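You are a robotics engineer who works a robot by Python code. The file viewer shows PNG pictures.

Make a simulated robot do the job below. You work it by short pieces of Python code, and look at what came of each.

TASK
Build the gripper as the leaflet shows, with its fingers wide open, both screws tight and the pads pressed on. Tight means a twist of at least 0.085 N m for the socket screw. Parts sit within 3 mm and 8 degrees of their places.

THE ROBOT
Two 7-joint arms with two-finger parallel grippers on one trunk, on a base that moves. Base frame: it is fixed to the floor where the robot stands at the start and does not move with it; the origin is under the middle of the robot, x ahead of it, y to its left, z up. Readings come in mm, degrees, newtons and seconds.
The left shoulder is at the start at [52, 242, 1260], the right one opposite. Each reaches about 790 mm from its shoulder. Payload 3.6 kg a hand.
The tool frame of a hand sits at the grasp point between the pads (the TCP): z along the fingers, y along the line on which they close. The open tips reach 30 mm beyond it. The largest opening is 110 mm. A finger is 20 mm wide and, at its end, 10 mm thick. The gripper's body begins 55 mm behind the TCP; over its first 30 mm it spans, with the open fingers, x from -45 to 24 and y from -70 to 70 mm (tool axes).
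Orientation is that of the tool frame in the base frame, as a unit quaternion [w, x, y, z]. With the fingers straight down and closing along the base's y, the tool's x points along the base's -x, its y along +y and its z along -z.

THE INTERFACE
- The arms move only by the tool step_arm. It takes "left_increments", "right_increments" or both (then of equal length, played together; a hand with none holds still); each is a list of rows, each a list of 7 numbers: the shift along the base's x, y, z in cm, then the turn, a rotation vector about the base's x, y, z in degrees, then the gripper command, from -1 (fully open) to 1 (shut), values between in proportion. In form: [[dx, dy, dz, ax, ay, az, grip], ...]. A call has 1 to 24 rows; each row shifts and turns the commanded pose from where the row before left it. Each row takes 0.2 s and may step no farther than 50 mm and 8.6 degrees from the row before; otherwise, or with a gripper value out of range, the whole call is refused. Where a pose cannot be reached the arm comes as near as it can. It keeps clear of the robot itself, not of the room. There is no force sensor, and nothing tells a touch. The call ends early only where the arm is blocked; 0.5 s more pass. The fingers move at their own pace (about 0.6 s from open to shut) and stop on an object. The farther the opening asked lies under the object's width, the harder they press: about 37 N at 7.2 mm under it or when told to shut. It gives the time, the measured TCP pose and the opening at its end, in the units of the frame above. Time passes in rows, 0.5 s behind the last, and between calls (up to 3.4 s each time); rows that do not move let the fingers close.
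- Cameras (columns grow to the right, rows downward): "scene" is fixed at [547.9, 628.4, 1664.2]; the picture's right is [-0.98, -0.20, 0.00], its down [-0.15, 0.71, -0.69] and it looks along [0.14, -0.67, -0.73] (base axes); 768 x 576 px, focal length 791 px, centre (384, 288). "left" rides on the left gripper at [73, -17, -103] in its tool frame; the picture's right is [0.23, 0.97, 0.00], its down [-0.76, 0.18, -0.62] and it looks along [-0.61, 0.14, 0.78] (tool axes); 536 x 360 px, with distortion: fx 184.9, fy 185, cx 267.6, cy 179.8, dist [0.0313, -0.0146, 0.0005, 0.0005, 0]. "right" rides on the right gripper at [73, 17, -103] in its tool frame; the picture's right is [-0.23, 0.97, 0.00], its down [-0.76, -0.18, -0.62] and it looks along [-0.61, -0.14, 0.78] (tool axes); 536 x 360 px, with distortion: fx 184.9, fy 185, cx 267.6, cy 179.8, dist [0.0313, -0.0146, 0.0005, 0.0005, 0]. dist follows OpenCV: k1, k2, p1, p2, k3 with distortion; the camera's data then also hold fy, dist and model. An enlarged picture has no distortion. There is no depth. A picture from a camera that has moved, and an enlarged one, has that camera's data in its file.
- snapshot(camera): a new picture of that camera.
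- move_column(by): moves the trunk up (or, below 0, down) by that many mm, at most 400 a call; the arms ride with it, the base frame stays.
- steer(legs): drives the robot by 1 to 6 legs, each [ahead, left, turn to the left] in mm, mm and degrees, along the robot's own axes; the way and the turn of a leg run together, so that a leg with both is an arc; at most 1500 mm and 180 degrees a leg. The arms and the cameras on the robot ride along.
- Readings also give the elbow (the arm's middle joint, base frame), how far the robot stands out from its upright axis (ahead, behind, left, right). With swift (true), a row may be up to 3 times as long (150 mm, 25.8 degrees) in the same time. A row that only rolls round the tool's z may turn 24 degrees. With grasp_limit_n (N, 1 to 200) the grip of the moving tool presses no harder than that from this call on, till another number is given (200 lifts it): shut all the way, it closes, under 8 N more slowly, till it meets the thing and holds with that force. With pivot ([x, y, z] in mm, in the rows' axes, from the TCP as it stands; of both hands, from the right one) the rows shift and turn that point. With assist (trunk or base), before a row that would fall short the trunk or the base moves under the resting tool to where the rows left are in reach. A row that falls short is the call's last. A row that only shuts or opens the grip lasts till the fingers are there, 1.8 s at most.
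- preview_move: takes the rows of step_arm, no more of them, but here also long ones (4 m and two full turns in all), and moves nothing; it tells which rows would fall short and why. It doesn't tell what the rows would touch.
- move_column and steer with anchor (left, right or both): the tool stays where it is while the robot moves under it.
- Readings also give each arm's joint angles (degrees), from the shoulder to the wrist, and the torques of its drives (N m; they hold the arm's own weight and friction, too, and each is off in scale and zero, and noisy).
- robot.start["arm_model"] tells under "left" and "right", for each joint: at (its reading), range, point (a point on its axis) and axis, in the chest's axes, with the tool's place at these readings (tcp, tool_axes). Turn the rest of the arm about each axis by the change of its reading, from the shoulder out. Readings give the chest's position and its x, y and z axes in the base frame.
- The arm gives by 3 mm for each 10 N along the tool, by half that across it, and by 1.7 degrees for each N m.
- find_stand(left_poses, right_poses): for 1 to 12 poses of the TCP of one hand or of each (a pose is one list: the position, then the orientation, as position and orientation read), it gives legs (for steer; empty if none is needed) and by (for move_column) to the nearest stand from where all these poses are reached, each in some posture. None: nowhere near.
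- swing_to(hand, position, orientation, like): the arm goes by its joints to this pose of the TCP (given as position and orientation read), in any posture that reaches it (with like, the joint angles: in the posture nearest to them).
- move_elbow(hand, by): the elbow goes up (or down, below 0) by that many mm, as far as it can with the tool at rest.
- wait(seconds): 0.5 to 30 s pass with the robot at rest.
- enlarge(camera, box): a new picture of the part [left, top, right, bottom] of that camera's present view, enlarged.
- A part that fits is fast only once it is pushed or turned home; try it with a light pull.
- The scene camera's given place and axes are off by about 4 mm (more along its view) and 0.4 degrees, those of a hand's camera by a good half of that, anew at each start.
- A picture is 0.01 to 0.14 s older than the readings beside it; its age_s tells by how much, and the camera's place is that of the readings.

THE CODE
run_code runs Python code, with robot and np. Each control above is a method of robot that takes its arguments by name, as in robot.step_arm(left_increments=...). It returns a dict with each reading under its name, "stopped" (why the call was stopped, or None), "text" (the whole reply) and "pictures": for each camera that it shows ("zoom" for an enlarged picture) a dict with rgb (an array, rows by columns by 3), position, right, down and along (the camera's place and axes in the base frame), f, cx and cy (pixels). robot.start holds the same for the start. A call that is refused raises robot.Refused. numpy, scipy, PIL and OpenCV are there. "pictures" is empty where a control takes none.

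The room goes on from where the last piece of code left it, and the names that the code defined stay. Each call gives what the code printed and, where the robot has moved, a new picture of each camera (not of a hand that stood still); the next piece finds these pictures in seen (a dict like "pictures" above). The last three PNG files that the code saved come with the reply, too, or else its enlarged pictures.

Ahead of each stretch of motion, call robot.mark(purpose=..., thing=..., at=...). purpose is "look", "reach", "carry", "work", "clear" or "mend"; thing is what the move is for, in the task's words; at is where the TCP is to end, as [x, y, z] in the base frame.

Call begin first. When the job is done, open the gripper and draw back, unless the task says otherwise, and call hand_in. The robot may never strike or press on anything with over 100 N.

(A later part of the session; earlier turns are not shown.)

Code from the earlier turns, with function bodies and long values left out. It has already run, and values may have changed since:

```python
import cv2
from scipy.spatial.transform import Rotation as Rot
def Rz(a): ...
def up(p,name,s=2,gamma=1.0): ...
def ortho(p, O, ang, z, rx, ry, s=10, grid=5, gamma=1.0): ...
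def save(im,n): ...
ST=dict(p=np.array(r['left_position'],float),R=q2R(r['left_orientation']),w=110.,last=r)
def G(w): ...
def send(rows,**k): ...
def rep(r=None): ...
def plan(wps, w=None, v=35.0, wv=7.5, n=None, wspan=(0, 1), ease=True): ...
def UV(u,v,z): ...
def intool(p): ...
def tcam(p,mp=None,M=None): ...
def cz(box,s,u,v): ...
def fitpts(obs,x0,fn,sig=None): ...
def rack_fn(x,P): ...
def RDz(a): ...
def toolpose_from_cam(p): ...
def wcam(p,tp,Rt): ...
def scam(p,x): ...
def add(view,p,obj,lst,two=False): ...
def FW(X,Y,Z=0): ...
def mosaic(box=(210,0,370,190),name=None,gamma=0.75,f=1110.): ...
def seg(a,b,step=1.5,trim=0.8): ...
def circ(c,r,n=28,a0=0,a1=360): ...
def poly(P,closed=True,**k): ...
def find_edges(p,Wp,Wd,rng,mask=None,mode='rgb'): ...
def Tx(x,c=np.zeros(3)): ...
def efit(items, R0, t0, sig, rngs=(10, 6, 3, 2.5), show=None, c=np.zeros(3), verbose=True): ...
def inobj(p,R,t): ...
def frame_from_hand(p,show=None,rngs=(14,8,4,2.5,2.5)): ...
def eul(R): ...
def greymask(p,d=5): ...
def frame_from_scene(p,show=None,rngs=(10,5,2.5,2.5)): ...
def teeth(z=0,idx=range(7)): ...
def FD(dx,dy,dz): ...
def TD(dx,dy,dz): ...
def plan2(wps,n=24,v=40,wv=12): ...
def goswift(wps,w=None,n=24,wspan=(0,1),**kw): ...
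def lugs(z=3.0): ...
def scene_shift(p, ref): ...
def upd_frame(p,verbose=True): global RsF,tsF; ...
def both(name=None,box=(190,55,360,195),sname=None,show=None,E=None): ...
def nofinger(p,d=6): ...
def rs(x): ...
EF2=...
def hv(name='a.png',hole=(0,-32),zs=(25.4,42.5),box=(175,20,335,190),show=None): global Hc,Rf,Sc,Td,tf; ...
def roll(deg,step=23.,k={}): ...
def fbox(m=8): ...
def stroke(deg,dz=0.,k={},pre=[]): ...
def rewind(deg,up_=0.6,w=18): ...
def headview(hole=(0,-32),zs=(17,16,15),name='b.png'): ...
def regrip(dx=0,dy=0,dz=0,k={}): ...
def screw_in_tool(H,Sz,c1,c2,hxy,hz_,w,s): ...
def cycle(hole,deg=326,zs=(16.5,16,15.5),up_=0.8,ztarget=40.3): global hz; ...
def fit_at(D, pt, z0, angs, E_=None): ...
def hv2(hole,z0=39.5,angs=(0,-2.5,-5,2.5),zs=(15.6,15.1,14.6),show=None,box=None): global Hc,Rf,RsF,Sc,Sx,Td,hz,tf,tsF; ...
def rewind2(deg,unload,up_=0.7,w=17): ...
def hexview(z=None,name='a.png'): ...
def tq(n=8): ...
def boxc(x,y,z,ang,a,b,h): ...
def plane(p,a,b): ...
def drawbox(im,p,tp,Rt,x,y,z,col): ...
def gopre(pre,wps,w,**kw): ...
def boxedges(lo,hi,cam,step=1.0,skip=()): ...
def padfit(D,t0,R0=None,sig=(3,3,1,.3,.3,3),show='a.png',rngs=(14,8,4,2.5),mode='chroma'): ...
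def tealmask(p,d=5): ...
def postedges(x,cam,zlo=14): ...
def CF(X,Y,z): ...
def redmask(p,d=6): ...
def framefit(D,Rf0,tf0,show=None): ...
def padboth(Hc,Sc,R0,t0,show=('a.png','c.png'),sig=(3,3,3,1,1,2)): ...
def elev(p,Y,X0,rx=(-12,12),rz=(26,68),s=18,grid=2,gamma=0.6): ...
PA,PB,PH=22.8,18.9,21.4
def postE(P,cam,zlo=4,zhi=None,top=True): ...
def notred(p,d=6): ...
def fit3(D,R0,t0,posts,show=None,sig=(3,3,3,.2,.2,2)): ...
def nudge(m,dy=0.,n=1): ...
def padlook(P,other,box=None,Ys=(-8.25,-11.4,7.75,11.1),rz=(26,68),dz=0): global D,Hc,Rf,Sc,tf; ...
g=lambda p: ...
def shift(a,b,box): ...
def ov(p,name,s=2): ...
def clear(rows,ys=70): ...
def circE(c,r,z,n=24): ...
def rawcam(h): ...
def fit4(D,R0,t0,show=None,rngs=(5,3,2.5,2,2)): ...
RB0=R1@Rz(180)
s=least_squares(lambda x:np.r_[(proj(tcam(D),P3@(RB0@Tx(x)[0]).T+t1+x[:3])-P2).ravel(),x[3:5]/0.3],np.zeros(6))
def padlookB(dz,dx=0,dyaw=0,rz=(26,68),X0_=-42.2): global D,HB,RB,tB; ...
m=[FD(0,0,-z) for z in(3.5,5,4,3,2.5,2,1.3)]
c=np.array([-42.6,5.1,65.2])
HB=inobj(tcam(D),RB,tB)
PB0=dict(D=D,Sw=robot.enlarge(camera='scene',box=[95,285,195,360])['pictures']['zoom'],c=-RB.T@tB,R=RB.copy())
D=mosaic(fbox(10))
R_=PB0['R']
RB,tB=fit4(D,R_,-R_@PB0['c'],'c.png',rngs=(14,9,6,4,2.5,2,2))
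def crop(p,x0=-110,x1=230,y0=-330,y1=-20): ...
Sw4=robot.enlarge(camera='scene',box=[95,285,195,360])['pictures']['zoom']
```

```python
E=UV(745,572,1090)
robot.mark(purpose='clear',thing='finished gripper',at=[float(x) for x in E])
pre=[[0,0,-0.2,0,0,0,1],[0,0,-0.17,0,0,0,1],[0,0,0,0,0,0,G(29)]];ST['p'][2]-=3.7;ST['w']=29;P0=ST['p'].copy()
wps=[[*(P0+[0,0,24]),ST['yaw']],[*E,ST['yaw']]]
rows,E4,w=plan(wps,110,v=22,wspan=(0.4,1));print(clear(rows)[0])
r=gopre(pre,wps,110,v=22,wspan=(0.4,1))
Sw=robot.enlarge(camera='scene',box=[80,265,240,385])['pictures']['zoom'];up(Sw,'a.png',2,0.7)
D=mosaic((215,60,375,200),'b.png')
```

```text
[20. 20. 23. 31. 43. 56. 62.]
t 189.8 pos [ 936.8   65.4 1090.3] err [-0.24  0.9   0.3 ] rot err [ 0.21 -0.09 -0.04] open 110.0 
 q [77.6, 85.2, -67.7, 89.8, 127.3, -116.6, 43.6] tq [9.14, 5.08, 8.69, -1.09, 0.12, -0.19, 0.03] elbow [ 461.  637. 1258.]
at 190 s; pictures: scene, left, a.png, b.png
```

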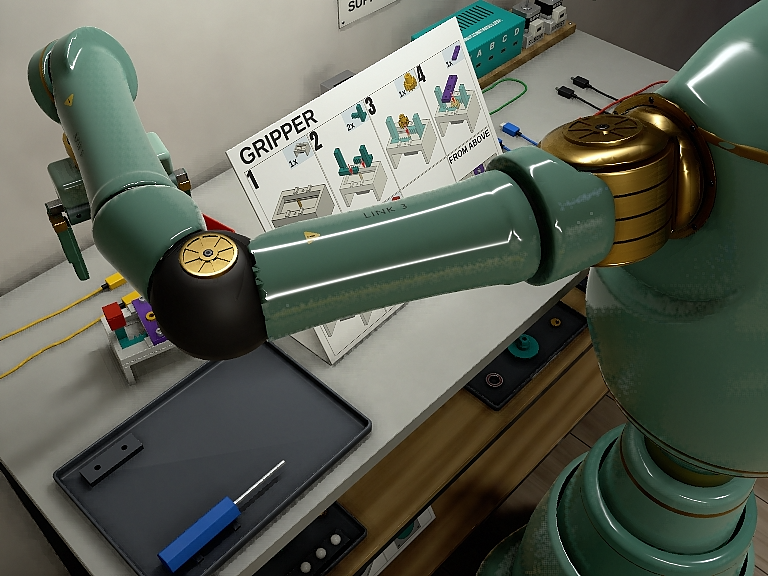

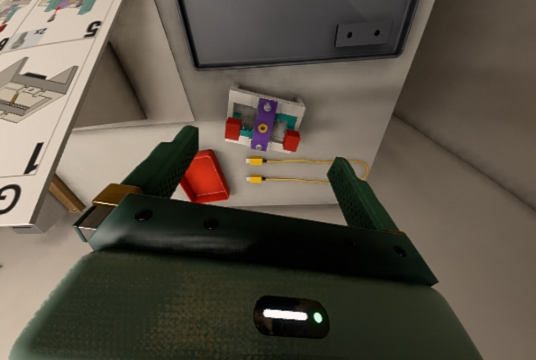

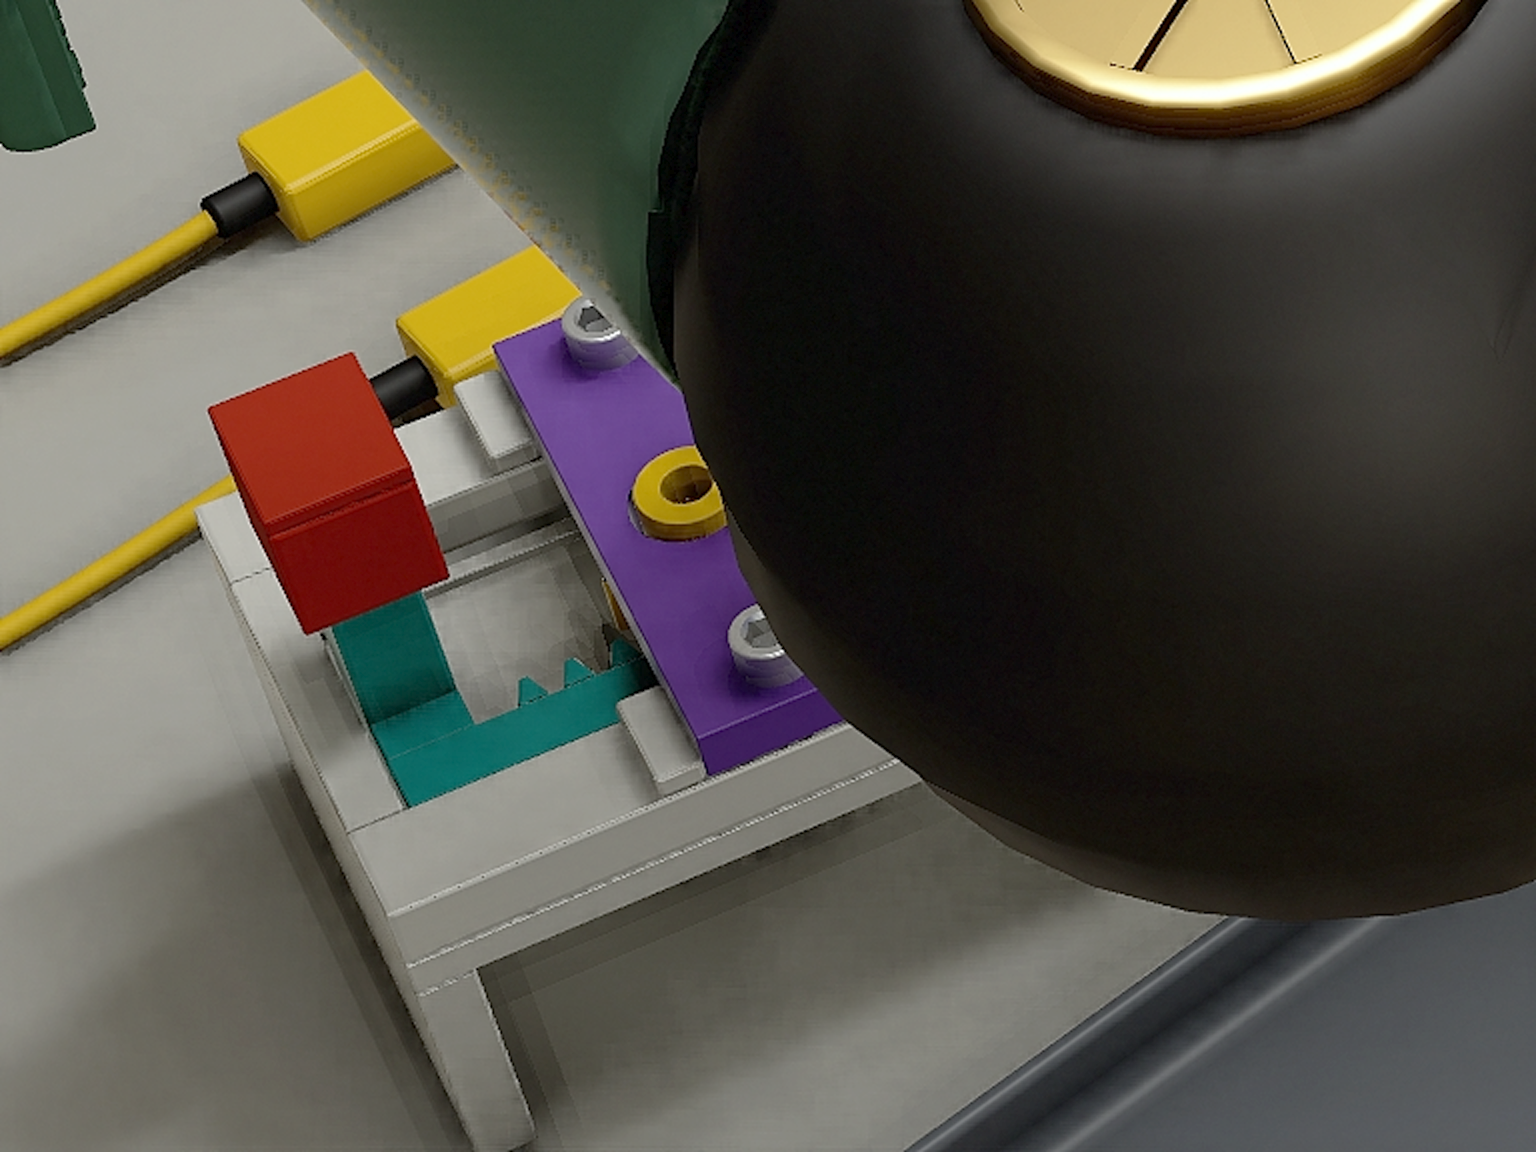

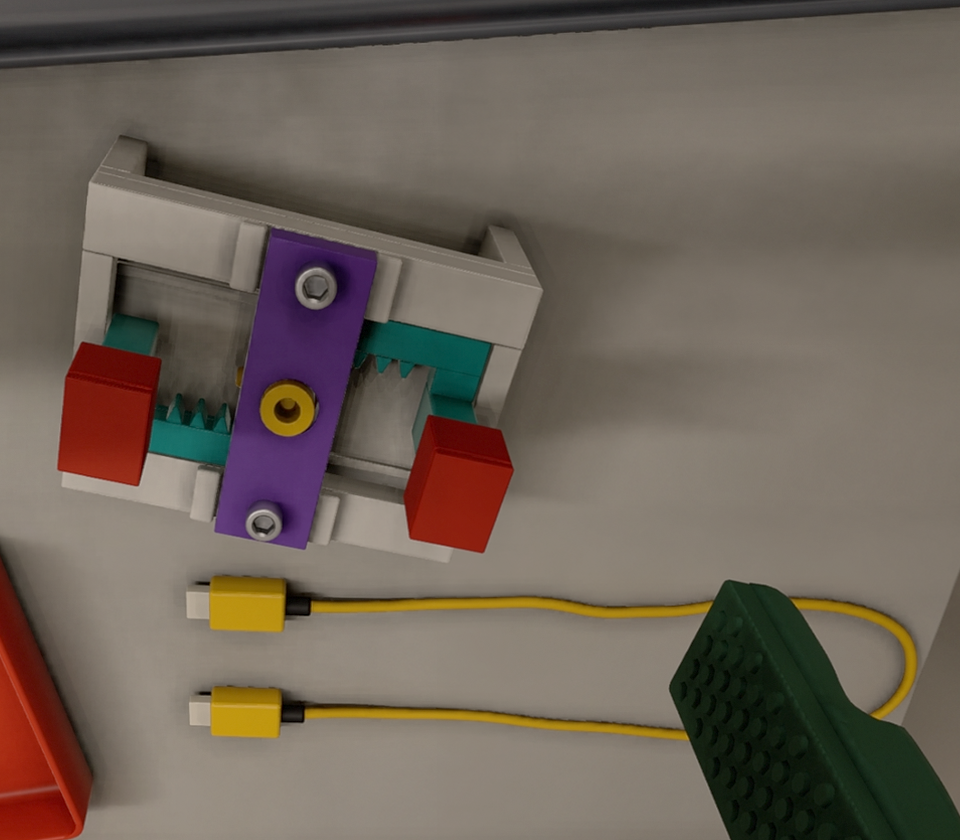

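```python
tp,Rt=toolpose_from_cam(D);R0=Rt.T@Rz(-137.4);t0=Rt.T@(np.array([959.5,41,910.55])-tp)
Rf,tf=efit([(tcam(D),EF2,greymask(D),'rgb')],R0,t0,[3,3,1,.2,.2,2],(12,8,4,2.5,2.5));HF=inobj(tcam(D),Rf,tf)
for X in(-42.4,42.4):
    R_=Rz(90);t_=np.array([X,0,44.5]);E_=boxedges([-PA/2,-PB/2,-PH],[PA/2,PB/2,0],R_.T@(HF['position']-t_))
    R_,t_=efit([(HF,E_,None,'rgb')],R_,t_,[3,3,.7,.7,.7,3],(8,5,3,2.5),verbose=False);print('pad top',t_,eul(R_))
save(np.hstack([ortho(HF,np.array(h),0,14,(-8,8),(-8,8),s=30,grid=2,gamma=0.6) for h in((0,-32),(0,32))]),'a.png')
now=robot.snapshot(camera='scene')['pictures']['scene'];save(np.hstack([robot.start['pictures']['scene']['rgb'],now['rgb']]),'b.png')
l5=robot.enlarge(camera='left',box=[0,0,135,90])['pictures']['zoom'];l5['rgb']=np.ascontiguousarray(l5['rgb'][::-1,::-1]);up(l5,'c.png',2,0.8)
```

```text
fit dx [-0.88 -0.92  0.16 -0.01 -0.01  0.12] n 90 med|e| 0.21 sd [0.07 0.1  0.3  0.2  0.2  0.1 ]
pad top [-42.22   2.23  44.68] [ 0.44 -0.69 89.3 ]
pad top [41.63 -1.39 44.69] [-0.72 -0.34 91.26]
at 190 s; pictures: a.png, b.png, c.png
```

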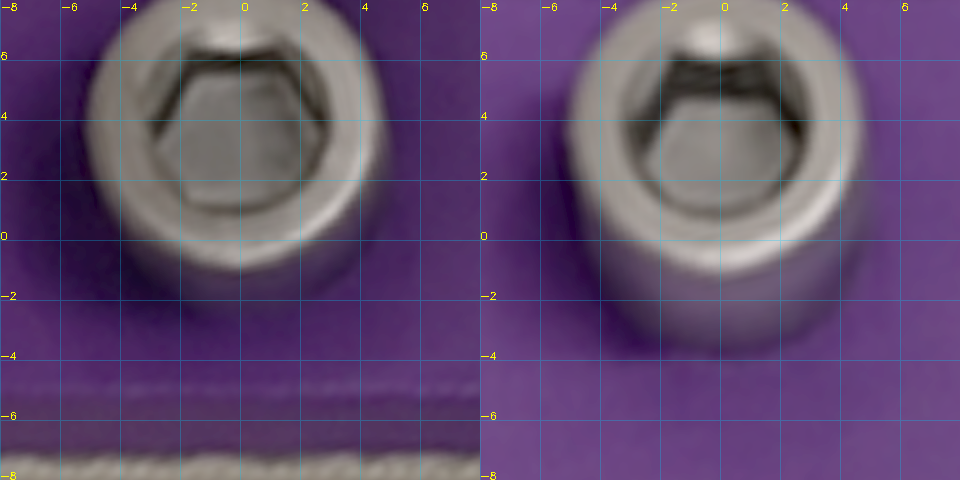

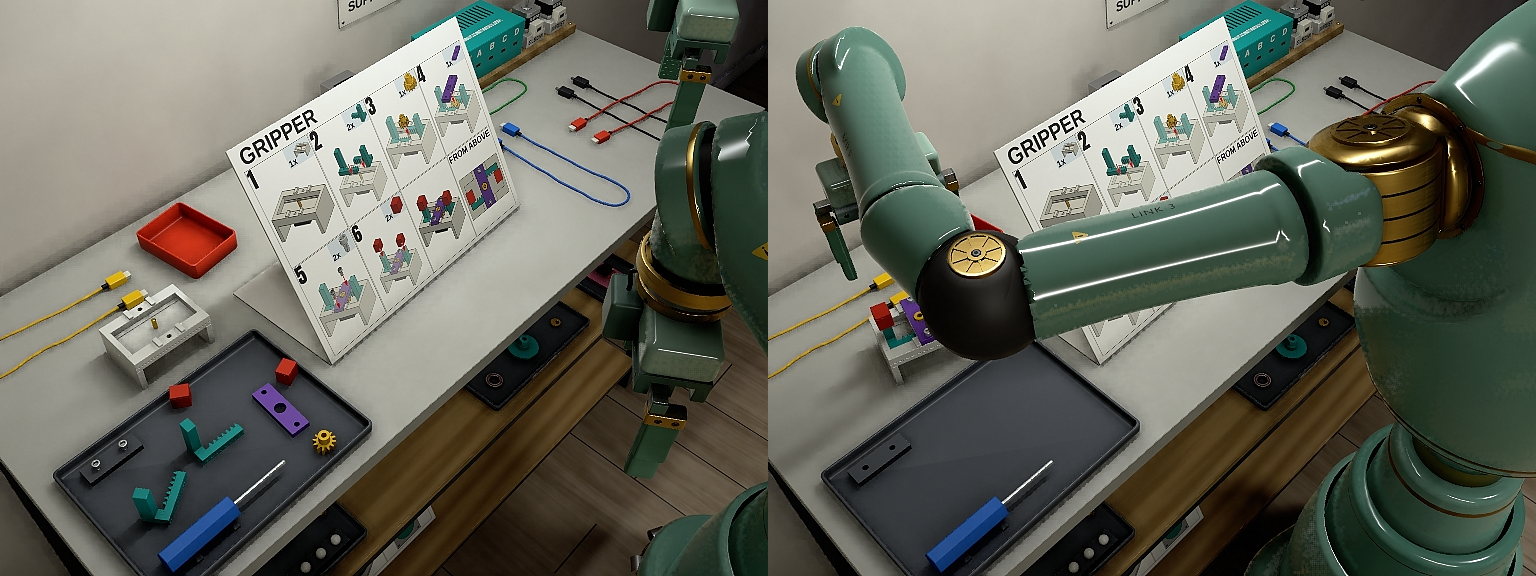

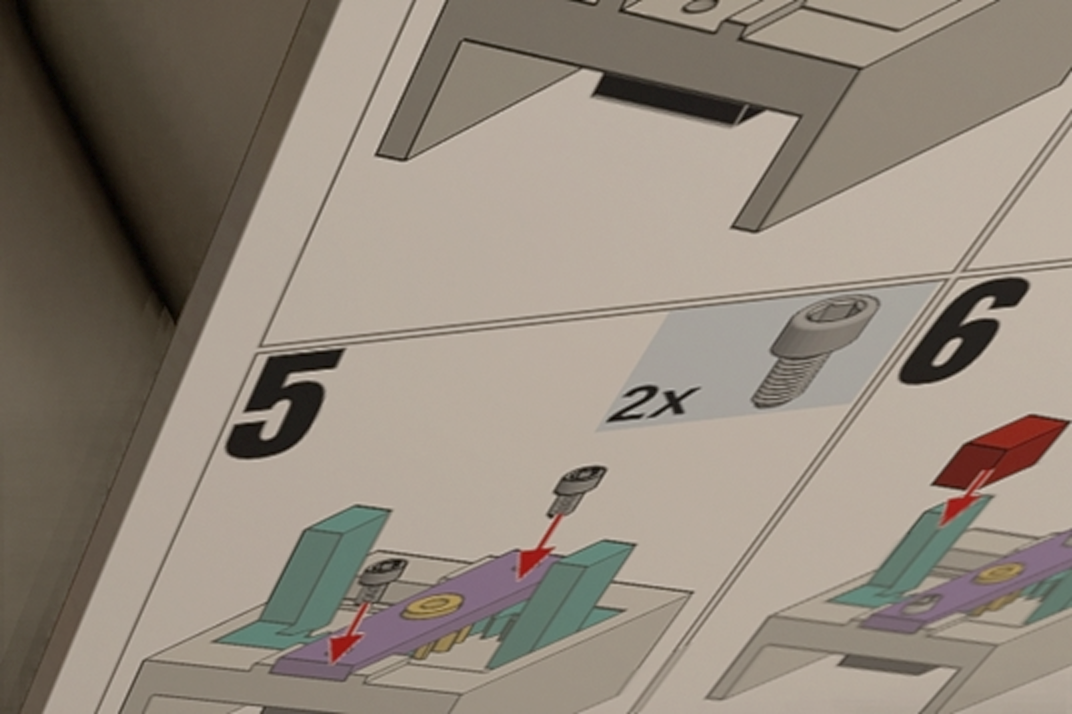

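```python
EE=np.vstack([EF2,circE((0,32),4.75,13.75,30),circE((0,-32),4.75,13.75,30)])
Rf,tf=efit([(tcam(D),EE,~redmask(D),'rgb')],Rf,tf+Rf@[-0.1,3.7,0],[3,3,1,.2,.2,2],(4,3,2.5,2),show=['b.png']);HF=inobj(tcam(D),Rf,tf)
for X in(-42.4,42.4):
    R_=Rz(90);t_=np.array([X,0,44.5]);E_=boxedges([-PA/2,-PB/2,-PH],[PA/2,PB/2,0],R_.T@(HF['position']-t_))
    R_,t_=efit([(HF,E_,None,'rgb')],R_,t_,[3,3,.7,.7,.7,3],(8,5,3,2.5),verbose=False);print('pad top',t_,eul(R_))
save(ortho(HF,np.array([0,0]),0,44.5,(-60,60),(-20,20),s=12,grid=5,gamma=0.7),'a.png')
```

```text
fit dx [-0.02  0.21 -0.1  -0.22 -0.12  0.2 ] n 219 med|e| 0.26 sd [0.05 0.09 0.23 0.13 0.15 0.07]
pad top [-42.31   0.2   43.91] [-0.18 -0.11 90.16]
pad top [41.85  0.25 44.53] [-0.3  -0.31 89.16]
at 190 s; pictures: b.png, a.png
```

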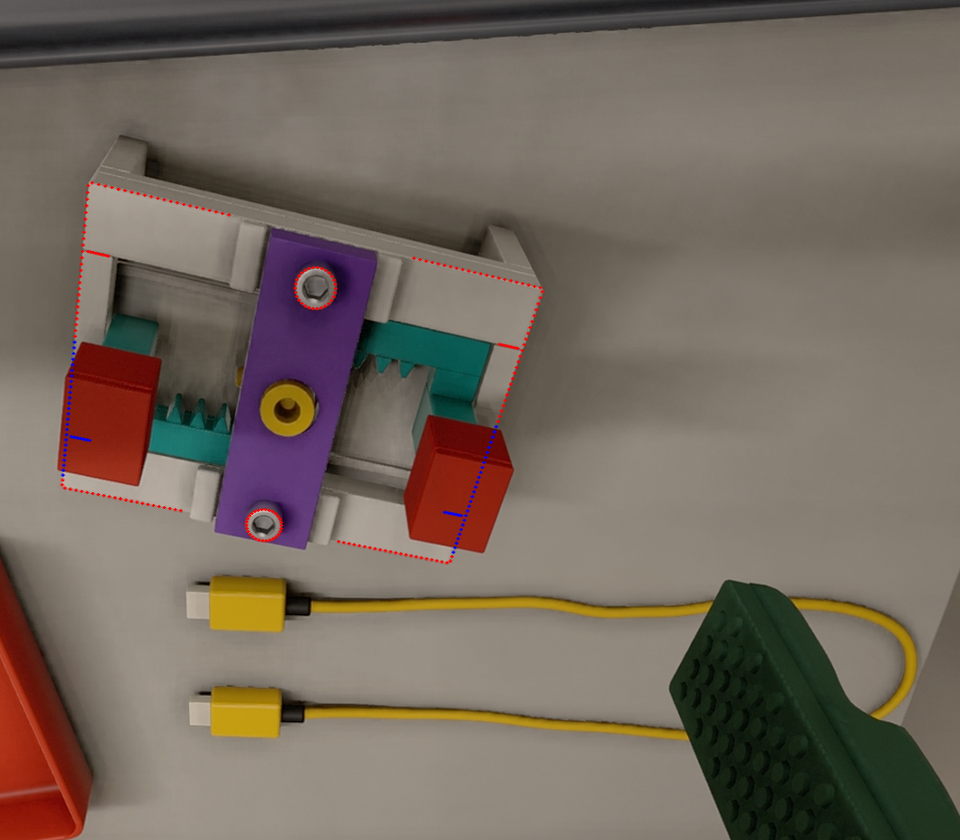

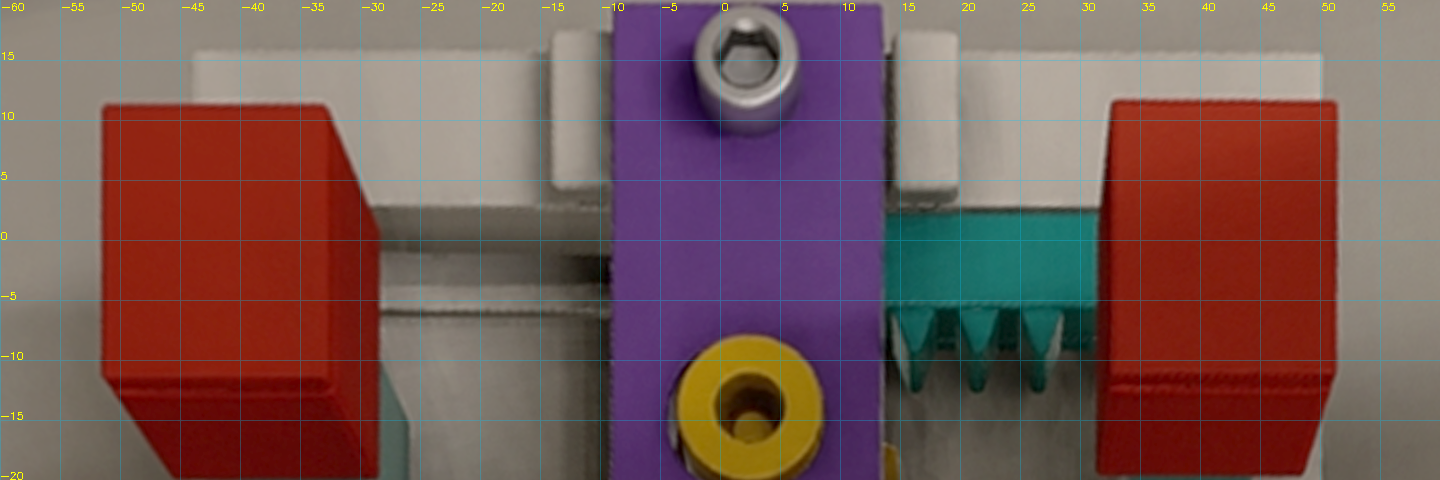

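Request:
hand_in()

```text
Handed in.
```

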